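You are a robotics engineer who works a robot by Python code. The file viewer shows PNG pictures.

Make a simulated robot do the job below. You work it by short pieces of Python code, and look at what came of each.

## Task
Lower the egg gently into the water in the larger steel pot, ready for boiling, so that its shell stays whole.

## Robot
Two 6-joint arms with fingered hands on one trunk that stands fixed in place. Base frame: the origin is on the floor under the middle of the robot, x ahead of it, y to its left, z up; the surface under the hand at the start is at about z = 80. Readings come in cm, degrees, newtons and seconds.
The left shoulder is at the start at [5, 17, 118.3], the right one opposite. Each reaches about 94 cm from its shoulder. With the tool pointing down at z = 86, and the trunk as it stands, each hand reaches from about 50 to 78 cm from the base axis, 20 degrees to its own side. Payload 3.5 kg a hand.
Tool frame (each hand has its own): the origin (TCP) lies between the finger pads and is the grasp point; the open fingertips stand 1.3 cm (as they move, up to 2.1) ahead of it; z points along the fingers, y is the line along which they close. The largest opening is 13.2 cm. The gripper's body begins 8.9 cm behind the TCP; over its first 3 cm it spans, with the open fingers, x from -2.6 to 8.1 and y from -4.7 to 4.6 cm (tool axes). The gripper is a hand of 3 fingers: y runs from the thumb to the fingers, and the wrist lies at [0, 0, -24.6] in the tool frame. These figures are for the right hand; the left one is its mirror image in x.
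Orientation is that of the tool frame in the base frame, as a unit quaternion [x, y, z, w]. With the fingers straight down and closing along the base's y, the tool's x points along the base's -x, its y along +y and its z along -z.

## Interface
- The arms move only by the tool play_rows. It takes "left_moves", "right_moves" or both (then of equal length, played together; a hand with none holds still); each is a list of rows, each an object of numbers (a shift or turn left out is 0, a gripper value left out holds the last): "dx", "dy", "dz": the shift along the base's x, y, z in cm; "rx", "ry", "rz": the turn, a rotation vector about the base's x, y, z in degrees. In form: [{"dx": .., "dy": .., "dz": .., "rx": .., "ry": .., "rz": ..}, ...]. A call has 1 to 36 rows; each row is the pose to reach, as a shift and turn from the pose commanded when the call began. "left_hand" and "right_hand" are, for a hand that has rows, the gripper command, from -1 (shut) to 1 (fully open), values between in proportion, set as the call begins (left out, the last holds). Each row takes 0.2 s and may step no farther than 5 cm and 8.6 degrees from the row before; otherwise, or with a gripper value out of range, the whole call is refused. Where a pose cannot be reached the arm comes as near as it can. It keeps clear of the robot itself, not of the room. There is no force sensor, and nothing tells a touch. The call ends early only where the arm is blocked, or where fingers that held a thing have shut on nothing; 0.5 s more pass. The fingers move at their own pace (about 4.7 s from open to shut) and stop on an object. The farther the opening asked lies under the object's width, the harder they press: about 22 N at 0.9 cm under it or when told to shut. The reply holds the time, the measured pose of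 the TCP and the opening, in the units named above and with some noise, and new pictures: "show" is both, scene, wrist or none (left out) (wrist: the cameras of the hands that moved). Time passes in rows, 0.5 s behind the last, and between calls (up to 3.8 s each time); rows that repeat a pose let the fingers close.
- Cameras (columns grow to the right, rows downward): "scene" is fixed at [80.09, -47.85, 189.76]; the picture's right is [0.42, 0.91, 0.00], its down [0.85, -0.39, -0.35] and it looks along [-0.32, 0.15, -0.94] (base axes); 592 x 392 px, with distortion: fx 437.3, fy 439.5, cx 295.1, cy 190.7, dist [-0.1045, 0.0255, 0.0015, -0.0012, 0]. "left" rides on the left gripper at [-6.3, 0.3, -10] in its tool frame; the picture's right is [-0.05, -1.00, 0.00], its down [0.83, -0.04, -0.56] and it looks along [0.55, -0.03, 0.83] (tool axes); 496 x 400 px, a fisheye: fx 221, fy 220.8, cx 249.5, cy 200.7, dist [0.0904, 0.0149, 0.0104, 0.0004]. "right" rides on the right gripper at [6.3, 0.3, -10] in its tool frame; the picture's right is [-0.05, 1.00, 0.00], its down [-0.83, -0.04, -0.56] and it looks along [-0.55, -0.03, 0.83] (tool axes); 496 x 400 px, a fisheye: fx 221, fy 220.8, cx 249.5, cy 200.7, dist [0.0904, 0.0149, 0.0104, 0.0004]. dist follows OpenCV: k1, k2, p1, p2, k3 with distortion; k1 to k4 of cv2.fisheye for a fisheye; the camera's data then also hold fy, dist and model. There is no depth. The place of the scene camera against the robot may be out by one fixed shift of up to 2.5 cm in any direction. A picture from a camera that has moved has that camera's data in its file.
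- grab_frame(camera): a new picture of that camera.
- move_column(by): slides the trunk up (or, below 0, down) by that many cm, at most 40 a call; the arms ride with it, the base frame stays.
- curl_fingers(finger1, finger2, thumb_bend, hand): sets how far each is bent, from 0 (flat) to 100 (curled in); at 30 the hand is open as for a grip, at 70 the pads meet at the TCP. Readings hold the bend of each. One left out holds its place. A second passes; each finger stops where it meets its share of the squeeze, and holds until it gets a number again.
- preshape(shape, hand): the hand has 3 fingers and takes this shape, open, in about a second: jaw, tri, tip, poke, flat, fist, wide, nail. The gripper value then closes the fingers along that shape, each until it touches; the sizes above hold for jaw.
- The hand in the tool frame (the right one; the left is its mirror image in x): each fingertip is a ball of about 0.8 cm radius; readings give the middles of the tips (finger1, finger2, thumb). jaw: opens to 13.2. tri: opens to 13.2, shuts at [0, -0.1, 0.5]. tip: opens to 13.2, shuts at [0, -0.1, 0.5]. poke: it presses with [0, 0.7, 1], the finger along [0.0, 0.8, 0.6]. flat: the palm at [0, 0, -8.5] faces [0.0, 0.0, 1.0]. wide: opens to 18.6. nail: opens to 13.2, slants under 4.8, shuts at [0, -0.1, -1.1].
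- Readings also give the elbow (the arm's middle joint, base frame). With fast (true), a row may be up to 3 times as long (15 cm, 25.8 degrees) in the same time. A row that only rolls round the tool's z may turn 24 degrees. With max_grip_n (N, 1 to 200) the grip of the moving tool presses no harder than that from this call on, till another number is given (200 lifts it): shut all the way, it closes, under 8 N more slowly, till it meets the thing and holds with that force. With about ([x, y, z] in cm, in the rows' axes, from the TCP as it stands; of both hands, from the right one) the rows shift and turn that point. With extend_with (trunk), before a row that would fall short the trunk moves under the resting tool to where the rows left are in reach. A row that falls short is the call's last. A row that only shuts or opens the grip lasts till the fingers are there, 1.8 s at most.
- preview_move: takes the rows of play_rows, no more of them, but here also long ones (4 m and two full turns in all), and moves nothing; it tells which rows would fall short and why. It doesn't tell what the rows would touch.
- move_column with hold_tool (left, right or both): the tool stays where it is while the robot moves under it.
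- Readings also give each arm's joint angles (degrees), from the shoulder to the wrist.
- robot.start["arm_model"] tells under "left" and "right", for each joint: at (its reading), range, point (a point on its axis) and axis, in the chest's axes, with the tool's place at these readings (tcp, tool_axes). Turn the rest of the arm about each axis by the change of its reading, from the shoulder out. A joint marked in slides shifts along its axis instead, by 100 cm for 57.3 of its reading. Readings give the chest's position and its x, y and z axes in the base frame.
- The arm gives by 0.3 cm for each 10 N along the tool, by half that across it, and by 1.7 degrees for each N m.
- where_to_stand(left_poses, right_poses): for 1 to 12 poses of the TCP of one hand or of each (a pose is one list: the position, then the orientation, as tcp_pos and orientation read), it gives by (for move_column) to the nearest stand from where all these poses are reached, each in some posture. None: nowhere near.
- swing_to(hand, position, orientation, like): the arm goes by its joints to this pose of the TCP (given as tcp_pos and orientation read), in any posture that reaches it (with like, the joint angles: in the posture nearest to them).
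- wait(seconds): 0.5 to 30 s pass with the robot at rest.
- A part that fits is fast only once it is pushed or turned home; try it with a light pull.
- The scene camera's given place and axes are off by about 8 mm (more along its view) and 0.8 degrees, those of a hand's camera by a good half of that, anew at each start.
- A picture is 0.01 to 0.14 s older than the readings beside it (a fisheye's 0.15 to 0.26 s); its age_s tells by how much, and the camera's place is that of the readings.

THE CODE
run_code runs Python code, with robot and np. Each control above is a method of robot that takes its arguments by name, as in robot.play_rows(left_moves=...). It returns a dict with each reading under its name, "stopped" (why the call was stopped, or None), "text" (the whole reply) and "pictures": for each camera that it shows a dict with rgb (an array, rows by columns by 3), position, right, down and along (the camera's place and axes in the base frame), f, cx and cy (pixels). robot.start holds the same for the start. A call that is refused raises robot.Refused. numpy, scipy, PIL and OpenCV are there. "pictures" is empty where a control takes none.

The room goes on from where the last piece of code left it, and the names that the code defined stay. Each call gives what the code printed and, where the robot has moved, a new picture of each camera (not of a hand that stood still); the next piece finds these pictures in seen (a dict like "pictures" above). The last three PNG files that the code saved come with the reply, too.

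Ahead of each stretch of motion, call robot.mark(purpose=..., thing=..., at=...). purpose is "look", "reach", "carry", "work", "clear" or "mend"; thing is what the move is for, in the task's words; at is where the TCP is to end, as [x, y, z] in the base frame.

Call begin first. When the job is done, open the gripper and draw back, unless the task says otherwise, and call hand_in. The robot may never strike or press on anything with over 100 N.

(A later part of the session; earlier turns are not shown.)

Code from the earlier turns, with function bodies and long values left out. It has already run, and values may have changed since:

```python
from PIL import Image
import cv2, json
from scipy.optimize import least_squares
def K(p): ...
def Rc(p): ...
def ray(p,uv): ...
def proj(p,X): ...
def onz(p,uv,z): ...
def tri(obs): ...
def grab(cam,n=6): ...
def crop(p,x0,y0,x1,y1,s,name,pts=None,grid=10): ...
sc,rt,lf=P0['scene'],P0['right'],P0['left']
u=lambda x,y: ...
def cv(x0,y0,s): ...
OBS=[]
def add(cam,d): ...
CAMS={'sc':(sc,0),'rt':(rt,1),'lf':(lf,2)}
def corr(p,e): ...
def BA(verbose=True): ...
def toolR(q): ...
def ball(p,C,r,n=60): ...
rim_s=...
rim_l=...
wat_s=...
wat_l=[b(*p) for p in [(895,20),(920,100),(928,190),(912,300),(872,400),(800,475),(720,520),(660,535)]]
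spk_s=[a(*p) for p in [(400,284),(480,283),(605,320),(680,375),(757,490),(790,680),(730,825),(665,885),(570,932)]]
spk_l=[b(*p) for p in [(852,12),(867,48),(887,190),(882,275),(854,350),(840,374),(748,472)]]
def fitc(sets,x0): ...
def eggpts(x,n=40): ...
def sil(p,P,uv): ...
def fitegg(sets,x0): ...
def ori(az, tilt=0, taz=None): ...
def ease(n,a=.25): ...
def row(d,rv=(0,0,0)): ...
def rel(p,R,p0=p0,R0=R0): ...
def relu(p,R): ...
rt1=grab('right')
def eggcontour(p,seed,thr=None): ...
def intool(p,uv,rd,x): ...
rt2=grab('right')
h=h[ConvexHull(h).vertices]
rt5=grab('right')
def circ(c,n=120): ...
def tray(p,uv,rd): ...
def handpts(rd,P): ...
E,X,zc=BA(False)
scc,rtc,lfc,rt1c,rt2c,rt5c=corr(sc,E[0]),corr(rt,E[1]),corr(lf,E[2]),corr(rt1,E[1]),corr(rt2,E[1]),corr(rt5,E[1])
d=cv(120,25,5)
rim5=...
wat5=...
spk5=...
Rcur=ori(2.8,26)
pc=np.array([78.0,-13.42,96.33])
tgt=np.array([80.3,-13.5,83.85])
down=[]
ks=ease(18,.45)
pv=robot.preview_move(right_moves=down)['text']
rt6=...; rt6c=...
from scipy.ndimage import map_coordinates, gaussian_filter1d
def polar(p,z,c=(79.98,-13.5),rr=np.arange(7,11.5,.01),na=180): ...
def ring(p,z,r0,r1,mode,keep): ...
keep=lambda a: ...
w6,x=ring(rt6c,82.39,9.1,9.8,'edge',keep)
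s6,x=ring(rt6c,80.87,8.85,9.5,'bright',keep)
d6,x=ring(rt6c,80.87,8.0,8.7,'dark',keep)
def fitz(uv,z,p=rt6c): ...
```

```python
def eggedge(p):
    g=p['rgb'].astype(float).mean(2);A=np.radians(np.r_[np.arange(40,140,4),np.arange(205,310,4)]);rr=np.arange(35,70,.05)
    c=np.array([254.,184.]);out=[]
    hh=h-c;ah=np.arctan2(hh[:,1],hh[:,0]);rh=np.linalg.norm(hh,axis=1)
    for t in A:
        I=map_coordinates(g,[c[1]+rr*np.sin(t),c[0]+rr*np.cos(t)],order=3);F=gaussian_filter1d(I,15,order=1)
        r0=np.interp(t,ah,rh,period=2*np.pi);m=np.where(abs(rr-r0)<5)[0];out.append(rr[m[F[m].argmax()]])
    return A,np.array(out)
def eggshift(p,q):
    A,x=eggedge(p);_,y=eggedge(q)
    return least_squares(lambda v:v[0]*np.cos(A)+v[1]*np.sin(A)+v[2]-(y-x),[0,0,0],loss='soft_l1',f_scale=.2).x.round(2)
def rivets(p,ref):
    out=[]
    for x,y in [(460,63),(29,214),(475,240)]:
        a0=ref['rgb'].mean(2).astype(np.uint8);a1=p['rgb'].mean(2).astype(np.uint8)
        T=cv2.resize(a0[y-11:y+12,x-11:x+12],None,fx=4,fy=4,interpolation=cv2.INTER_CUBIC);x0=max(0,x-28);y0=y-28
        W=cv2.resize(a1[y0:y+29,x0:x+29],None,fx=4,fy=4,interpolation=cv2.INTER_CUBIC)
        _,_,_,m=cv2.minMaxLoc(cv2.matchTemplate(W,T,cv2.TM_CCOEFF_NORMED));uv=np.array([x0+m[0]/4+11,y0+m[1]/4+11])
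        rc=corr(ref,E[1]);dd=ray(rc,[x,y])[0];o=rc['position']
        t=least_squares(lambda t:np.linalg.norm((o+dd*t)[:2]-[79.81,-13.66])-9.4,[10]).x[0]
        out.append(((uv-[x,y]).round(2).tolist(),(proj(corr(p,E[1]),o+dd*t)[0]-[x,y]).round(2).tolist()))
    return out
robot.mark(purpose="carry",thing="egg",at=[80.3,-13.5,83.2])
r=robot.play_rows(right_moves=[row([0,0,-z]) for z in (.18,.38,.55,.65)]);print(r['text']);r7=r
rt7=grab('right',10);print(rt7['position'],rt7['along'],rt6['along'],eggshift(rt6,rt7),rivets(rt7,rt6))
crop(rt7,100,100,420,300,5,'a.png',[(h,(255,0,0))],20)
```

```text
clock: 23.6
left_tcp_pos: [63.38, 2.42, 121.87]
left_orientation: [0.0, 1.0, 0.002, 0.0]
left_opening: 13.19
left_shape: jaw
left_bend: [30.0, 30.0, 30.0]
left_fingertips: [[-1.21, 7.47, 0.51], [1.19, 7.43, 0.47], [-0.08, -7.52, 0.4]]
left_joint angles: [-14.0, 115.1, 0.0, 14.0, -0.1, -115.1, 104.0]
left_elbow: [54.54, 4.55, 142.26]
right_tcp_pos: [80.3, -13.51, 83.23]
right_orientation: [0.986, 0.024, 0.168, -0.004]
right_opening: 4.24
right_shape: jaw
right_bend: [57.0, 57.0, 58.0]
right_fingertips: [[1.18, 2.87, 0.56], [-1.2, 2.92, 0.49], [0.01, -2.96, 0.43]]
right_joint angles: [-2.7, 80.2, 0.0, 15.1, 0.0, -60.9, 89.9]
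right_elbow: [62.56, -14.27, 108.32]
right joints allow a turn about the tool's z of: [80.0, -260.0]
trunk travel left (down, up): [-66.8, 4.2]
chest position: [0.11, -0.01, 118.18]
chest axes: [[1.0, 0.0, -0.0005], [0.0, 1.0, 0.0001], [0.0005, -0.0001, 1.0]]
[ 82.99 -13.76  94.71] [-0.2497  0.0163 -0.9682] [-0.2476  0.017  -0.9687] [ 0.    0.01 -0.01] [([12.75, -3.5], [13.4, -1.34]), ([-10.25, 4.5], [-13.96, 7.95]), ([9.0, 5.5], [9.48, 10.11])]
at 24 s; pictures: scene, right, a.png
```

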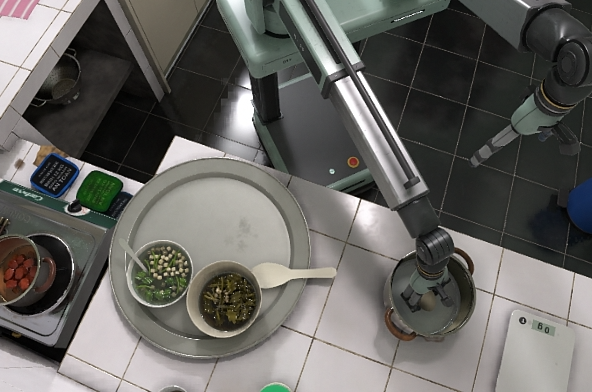

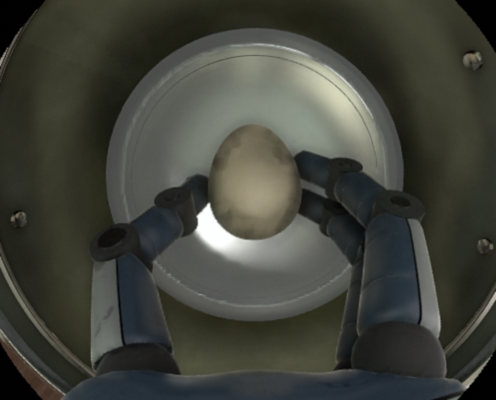

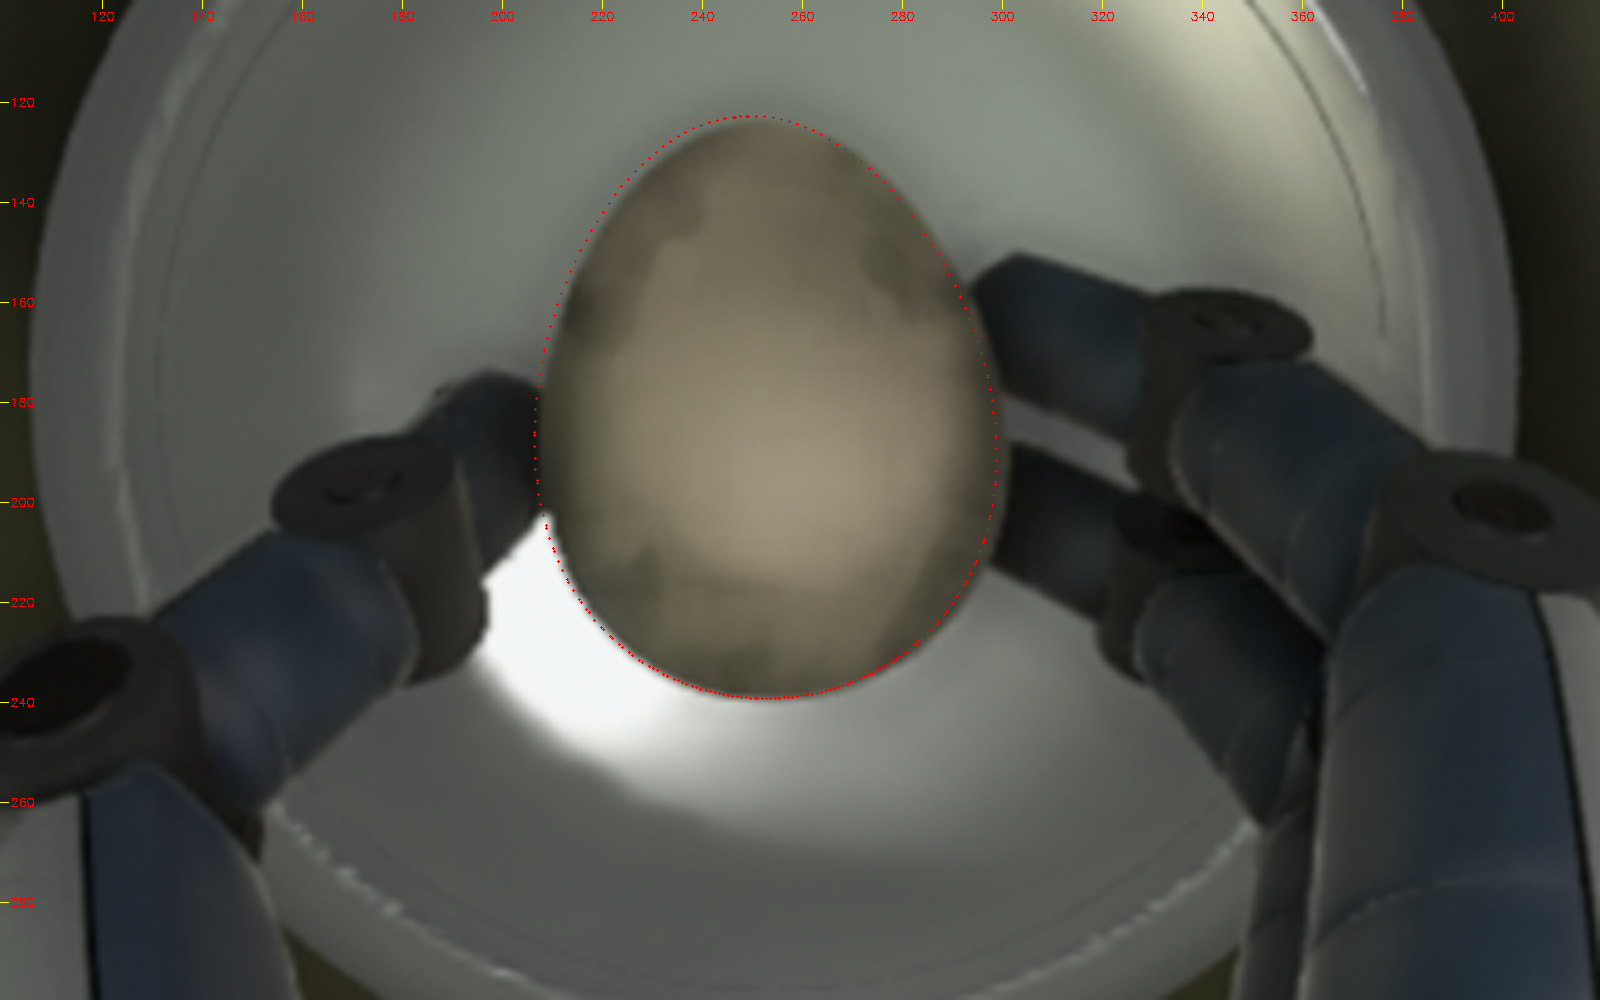

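```python
robot.mark(purpose="carry",thing="egg",at=[80.3,-13.5,82.75])
r=robot.play_rows(right_moves=[row([0,0,-z]) for z in (.12,.25,.37,.45)]);r8=r
print('\n'.join(l for l in r['text'].split('\n') if not l.startswith('left')))
rt8=grab('right',10);print(rt8['position'],rt8['along'],eggshift(rt7,rt8),rivets(rt8,rt6))
for q in (rt6,rt7,rt8):
    qc=corr(q,E[1]);w,_=ring(qc,82.3,9.0,9.9,'edge',keep);print(fitz(w,82.3,qc))
crop(rt8,100,100,420,300,5,'a.png',[(h,(255,0,0))],20)
```

```text
clock: 24.6
right_tcp_pos: [80.43, -13.36, 82.81]
right_orientation: [0.986, 0.024, 0.168, -0.004]
right_opening: 4.24
right_shape: jaw
right_bend: [57.0, 57.0, 58.0]
right_fingertips: [[1.18, 2.87, 0.56], [-1.2, 2.92, 0.49], [0.01, -2.96, 0.43]]
right_joint angles: [-2.7, 79.8, 0.0, 15.1, 0.0, -60.5, 89.9]
right_elbow: [62.28, -14.39, 107.93]
right joints allow a turn about the tool's z of: [80.0, -260.0]
trunk travel left (down, up): [-66.8, 4.2]
chest position: [0.1, -0.01, 118.18]
chest axes: [[1.0, 0.0, -0.0005], [0.0, 1.0, 0.0001], [0.0005, -0.0001, 1.0]]
[ 82.92 -13.65  94.37] [-0.2506  0.0186 -0.9679] [ 0.02 -0.01  0.02] [([17.0, -5.0], [25.58, -6.04]), ([-17.0, 7.75], [-19.42, 8.91]), ([5.5, -13.75], [19.48, 11.96])]
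[ 79.809 -13.667   9.435]
[ 79.903 -13.802   9.393]
[ 79.754 -13.639   9.464]
at 25 s; pictures: scene, right, a.png
```

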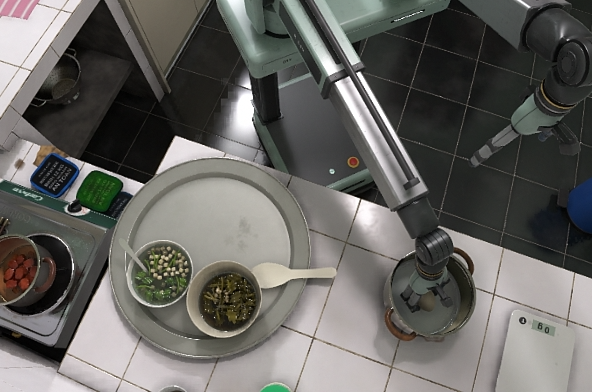

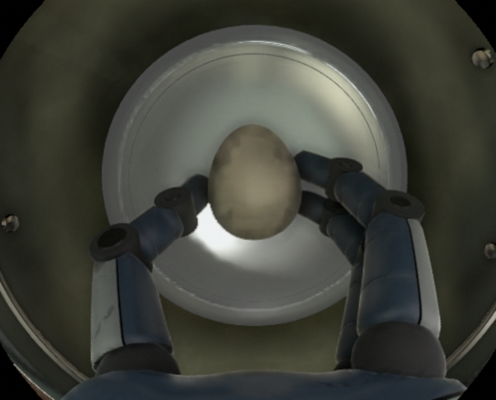

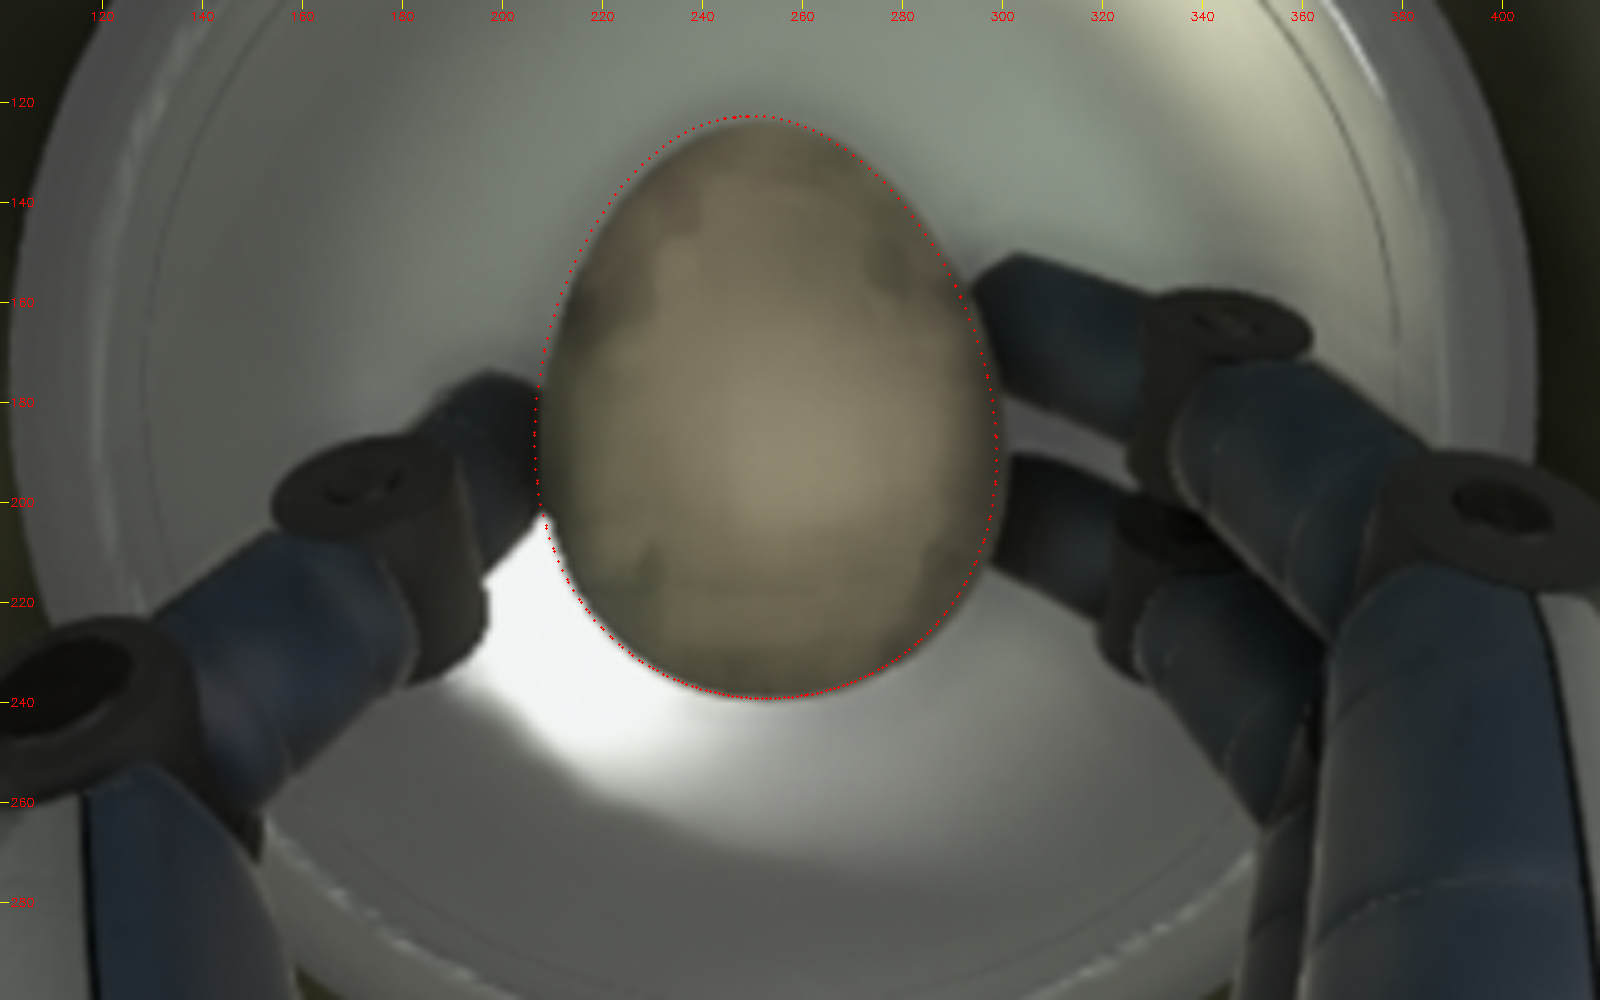

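```python
robot.mark(purpose="carry",thing="egg",at=[80.3,-13.5,82.45])
r=robot.play_rows(right_moves=[row([0,0,-z]) for z in (.12,.23,.32)]);r9=r
print('\n'.join(l for l in r['text'].split('\n') if not l.startswith('left')))
rt9=grab('right',10);print(rt9['position'],rt9['along'],eggshift(rt8,rt9))
def campos(q):
    qc=corr(q,E[1]);w,_=ring(qc,82.3,9.0,9.9,'edge',keep);f=fitz(w,82.3,qc);s=9.435/f[2]
    return np.r_[np.array([79.81,-13.67])+(qc['position'][:2]-f[:2])*s,82.3+(qc['position'][2]-82.3)*s].round(2)
for q in (rt6,rt7,rt8,rt9): print(campos(q))
crop(rt9,100,100,420,300,5,'a.png',[(h,(255,0,0))],20)
```

```text
clock: 25.5
right_tcp_pos: [80.29, -13.58, 82.52]
right_orientation: [0.986, 0.024, 0.168, -0.004]
right_opening: 4.08
right_shape: jaw
right_bend: [57.0, 58.0, 58.0]
right_fingertips: [[1.18, 2.87, 0.56], [-1.19, 2.83, 0.5], [0.03, -2.9, 0.44]]
right_joint angles: [-2.7, 79.5, 0.0, 15.1, 0.0, -60.2, 89.8]
right_elbow: [62.41, -14.2, 107.64]
right joints allow a turn about the tool's z of: [80.0, -260.0]
trunk travel left (down, up): [-66.8, 4.2]
chest position: [0.09, -0.01, 118.19]
chest axes: [[1.0, 0.0, -0.0003], [0.0, 1.0, 0.0002], [0.0003, -0.0002, 1.0]]
[ 82.81 -13.61  94.  ] [-0.2492  0.0156 -0.9683] [-0.61  0.29  0.88]
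[ 82.63 -13.67  95.24]
[ 82.7  -13.64  94.64]
[ 82.76 -13.7   94.21]
[ 82.69 -13.69  93.84]
at 25 s; pictures: scene, right, a.png
```

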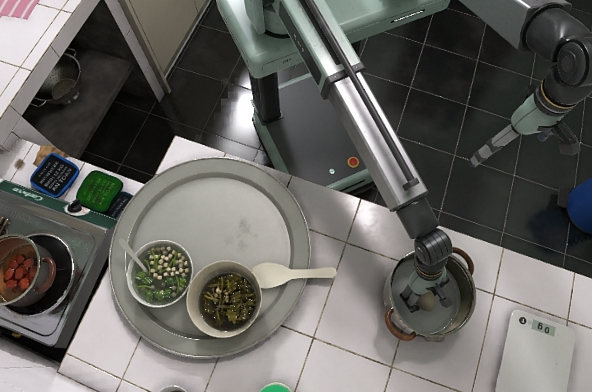

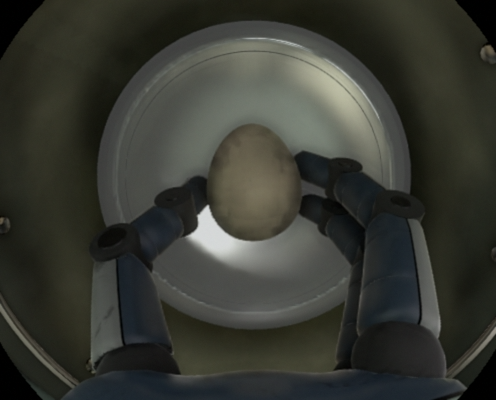

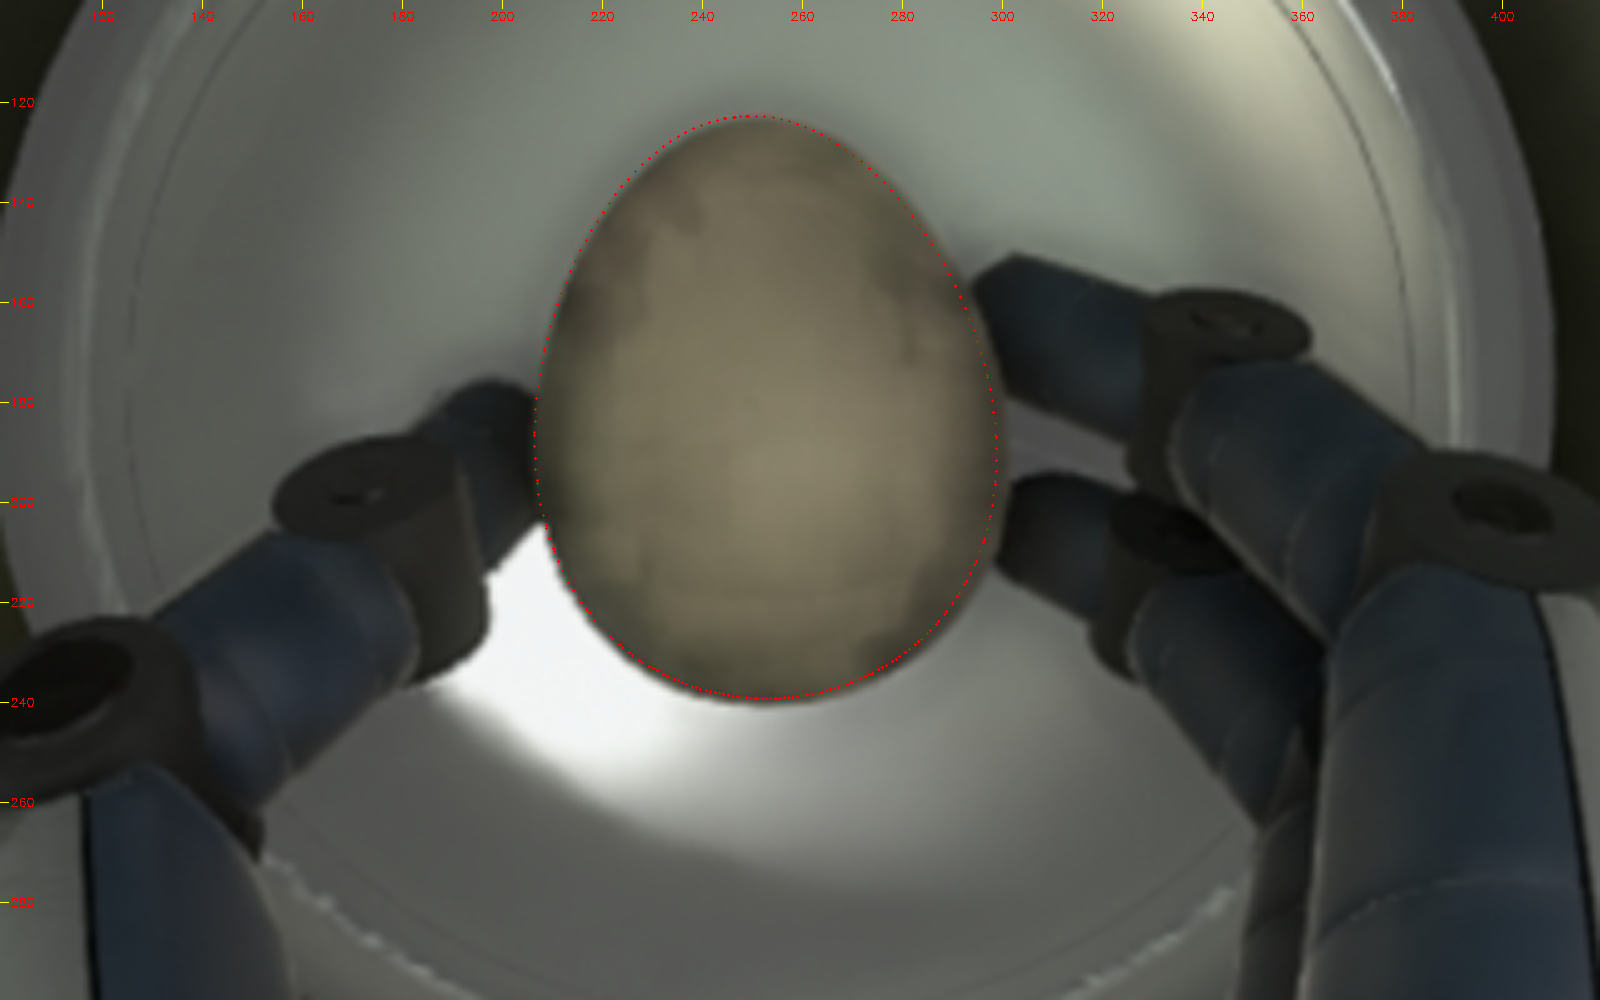

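```python
robot.mark(purpose="clear",thing="egg",at=[80.3,-13.5,82.5])
r=robot.play_rows(right_moves=[row([0,0,0])],right_hand=0.12);r10=r
print('\n'.join(l for l in r['text'].split('\n') if not l.startswith('left')))
rt10=grab('right',6)
crop(rt10,80,60,440,320,4,'a.png',[(h,(255,0,0))],20)
```

```text
clock: 26.4
right_tcp_pos: [80.22, -13.45, 82.44]
right_orientation: [0.986, 0.024, 0.168, -0.004]
right_opening: 7.32
right_shape: jaw
right_bend: [48.0, 48.0, 48.0]
right_fingertips: [[1.19, 4.47, 0.5], [-1.19, 4.47, 0.54], [0.03, -4.59, 0.45]]
right_joint angles: [-2.7, 79.4, 0.0, 15.1, 0.1, -60.1, 89.9]
right_elbow: [62.11, -14.5, 107.42]
right joints allow a turn about the tool's z of: [80.0, -260.0]
trunk travel left (down, up): [-66.8, 4.2]
chest position: [0.1, -0.01, 118.18]
chest axes: [[1.0, 0.0, -0.0004], [0.0, 1.0, 0.0001], [0.0004, -0.0001, 1.0]]
at 26 s; pictures: scene, right, a.png
```

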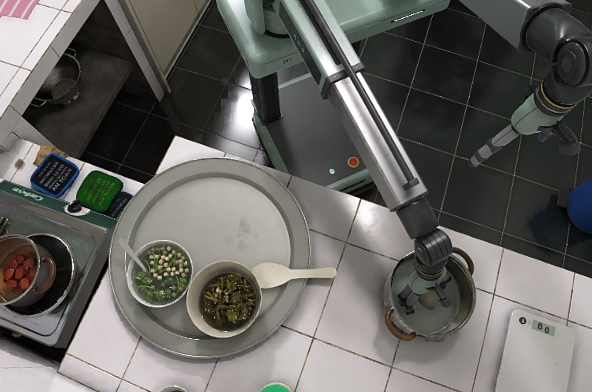

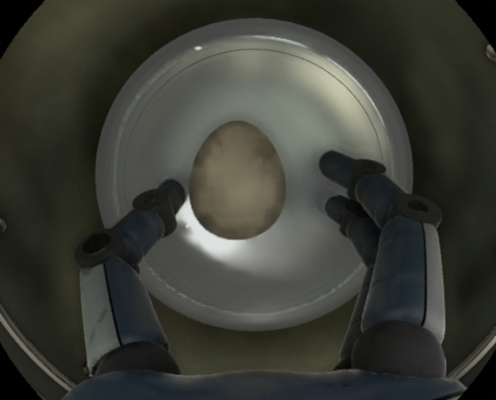

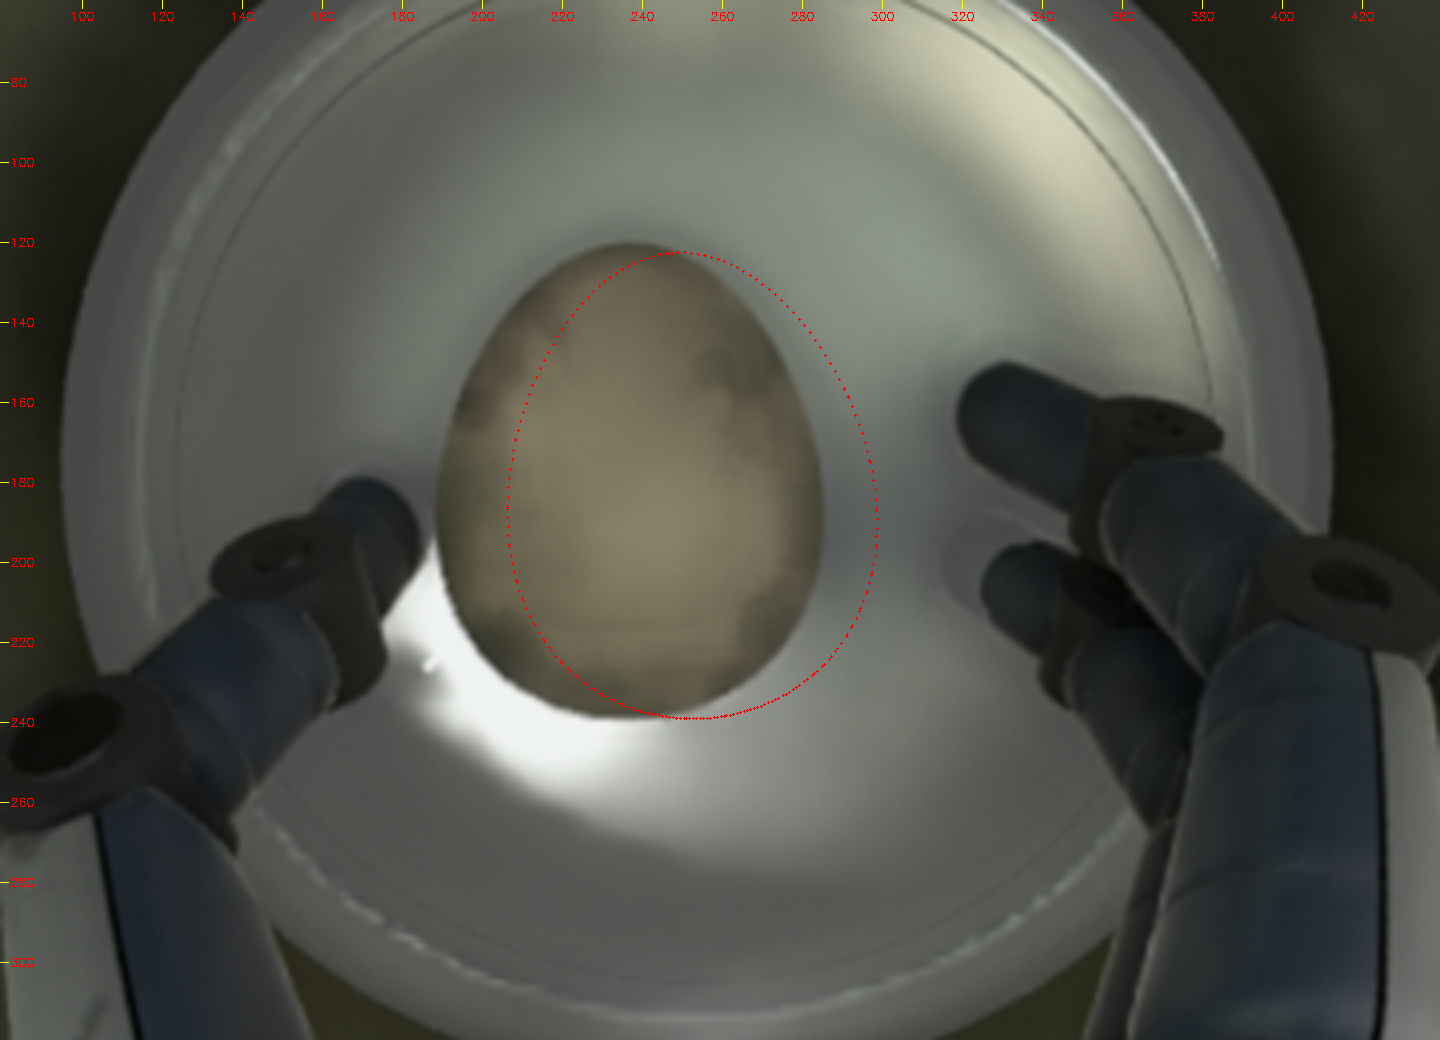

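```python
up=[]
for k in ease(16,.4):
    z=22*k;dy=.35*min(1,z/1.0)-1.5*max(0,(z-11)/11)**2
    up.append(row([-5.5*k**1.8,dy,z]))
pv=robot.preview_move(right_moves=up)['text'];print(pv)
if pv.startswith('every'):
    robot.mark(purpose="clear",thing="egg",at=[74.8,-14.6,104.5])
    r=robot.play_rows(right_moves=up,right_hand=0.35)
    print(r['stopped']);print('\n'.join(l for l in r['text'].split('\n') if not l.startswith('left')))
    rtE=grab('right');scE=grab('scene');lfE=grab('left')
    crop(rtE,150,20,350,220,6,'a.png',None,0)
    Image.fromarray(np.vstack([crop(sc,0,130,592,392,3,None,None,0),crop(scE,0,130,592,392,3,None,None,0)])).save('b.png')
    crop(lfE,260,0,430,110,7,'c.png',None,0)
```

```text
every row is in reach
right fingertips at the last pose, as now bent (base frame): [[76.3, -19.0, 104.4], [74.1, -19.1, 103.6], [74.7, -10.0, 104.1]]
None
clock: 30.1
right_tcp_pos: [74.9, -14.66, 104.47]
right_orientation: [0.986, 0.024, 0.168, -0.004]
right_opening: 8.68
right_shape: jaw
right_bend: [43.0, 43.0, 44.0]
right_fingertips: [[1.15, 5.17, 0.54], [-1.25, 5.17, 0.53], [0.0, -5.37, 0.35]]
right_joint angles: [-1.9, 98.7, 0.0, 11.7, 0.3, -79.4, 89.1]
right_elbow: [56.42, -15.05, 126.49]
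right joints allow a turn about the tool's z of: [80.0, -260.0]
trunk travel left (down, up): [-66.8, 4.2]
chest position: [0.09, -0.01, 118.18]
chest axes: [[1.0, 0.0, -0.0004], [0.0, 1.0, 0.0002], [0.0004, -0.0002, 1.0]]
at 30 s; pictures: scene, right, a.png, b.png, c.png
```

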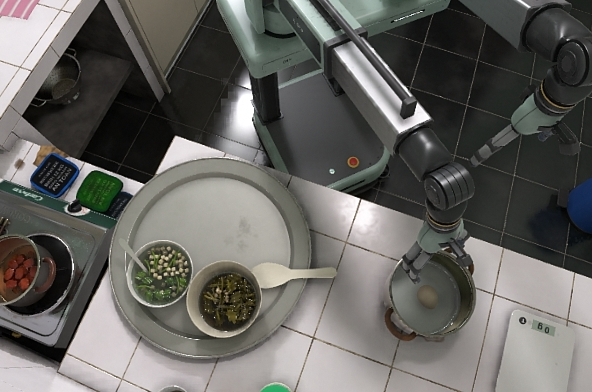

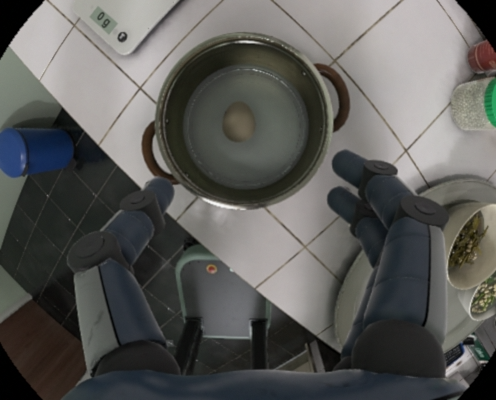

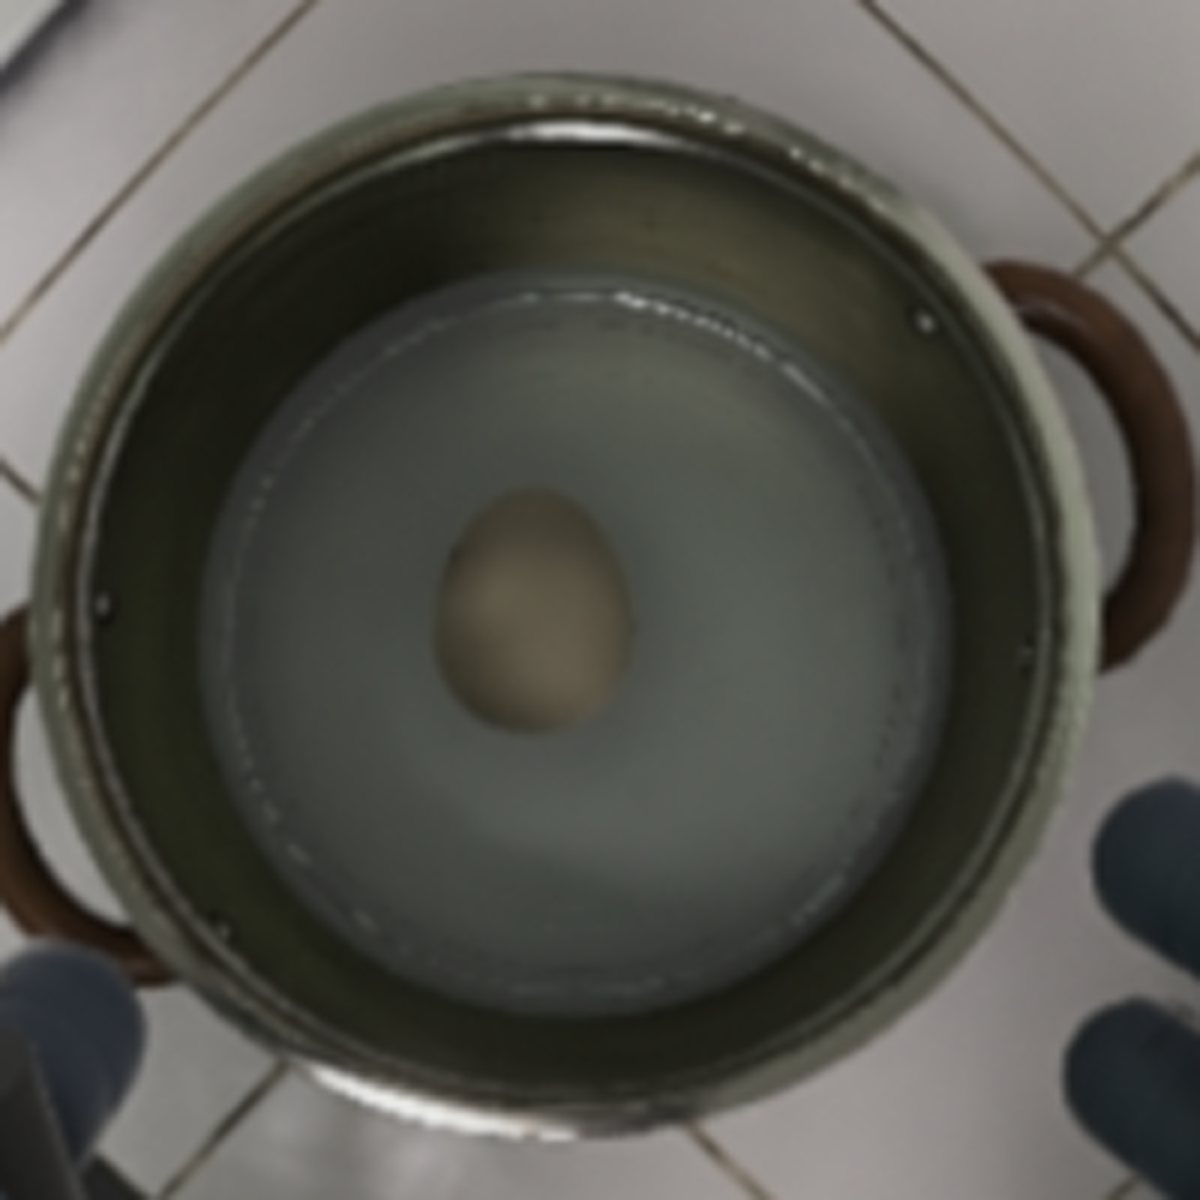

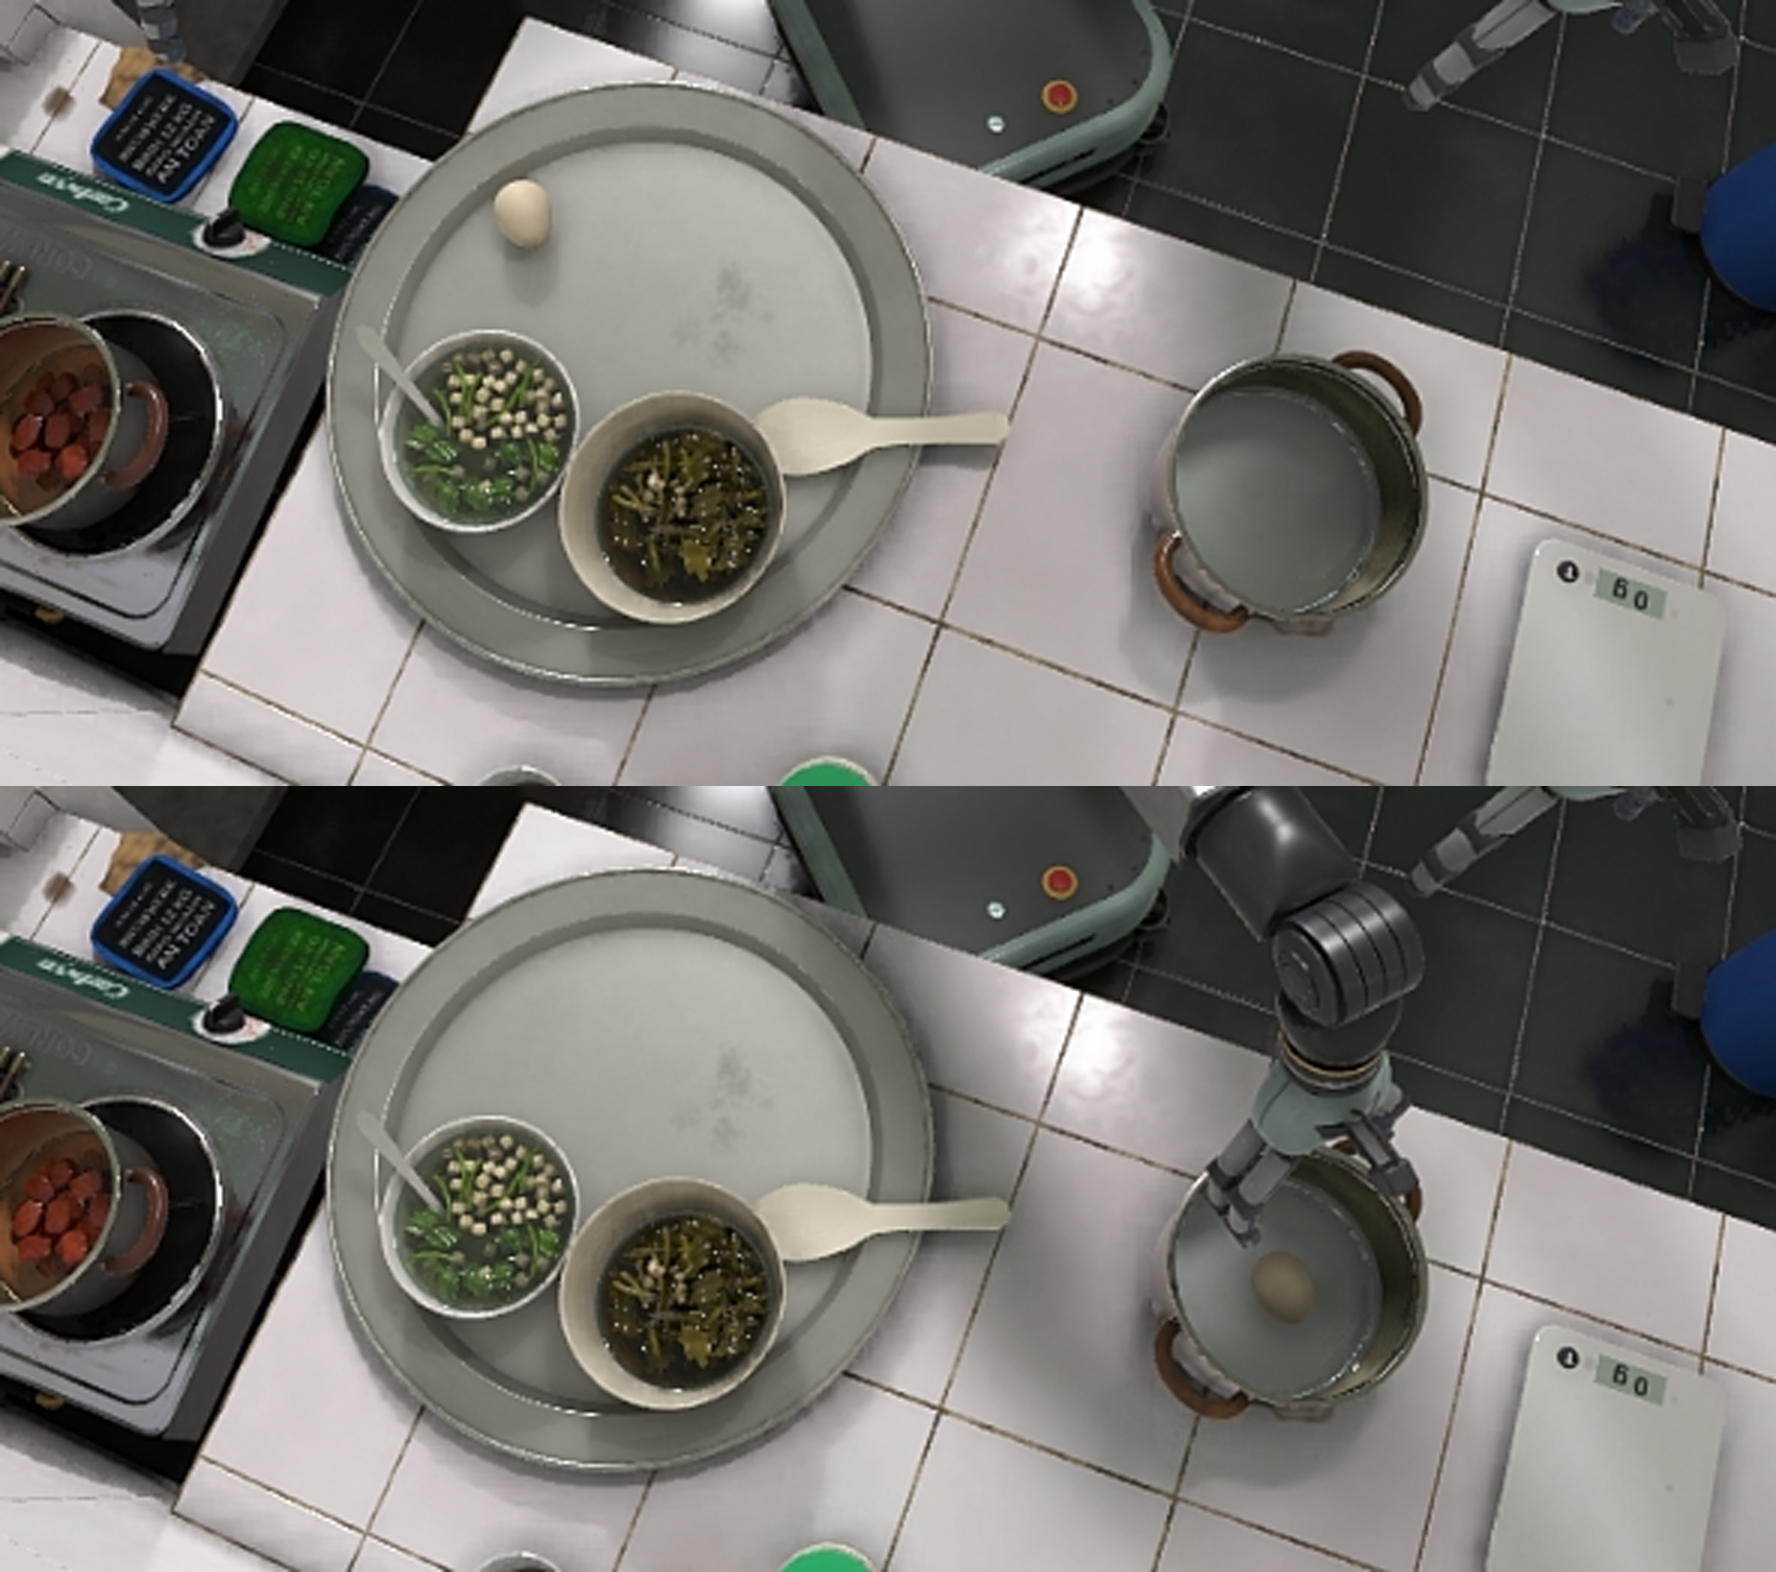

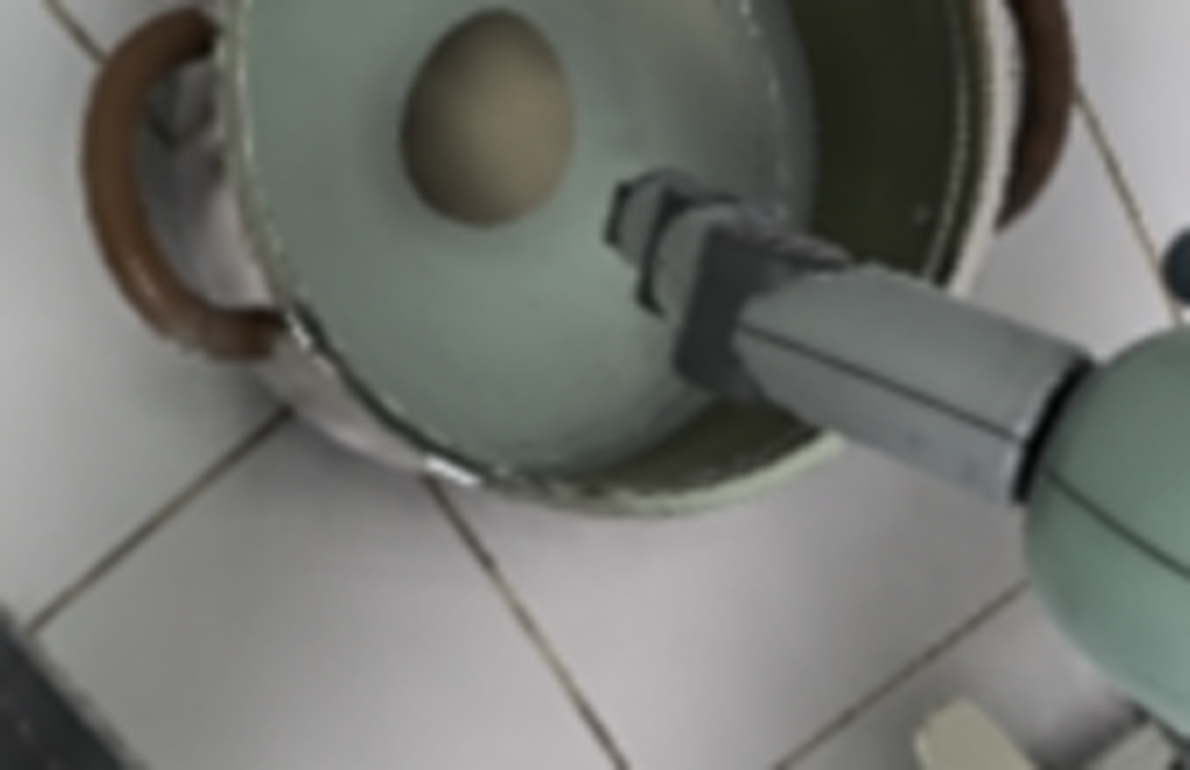

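Request:
hand_in()

```text
Handed in.
```

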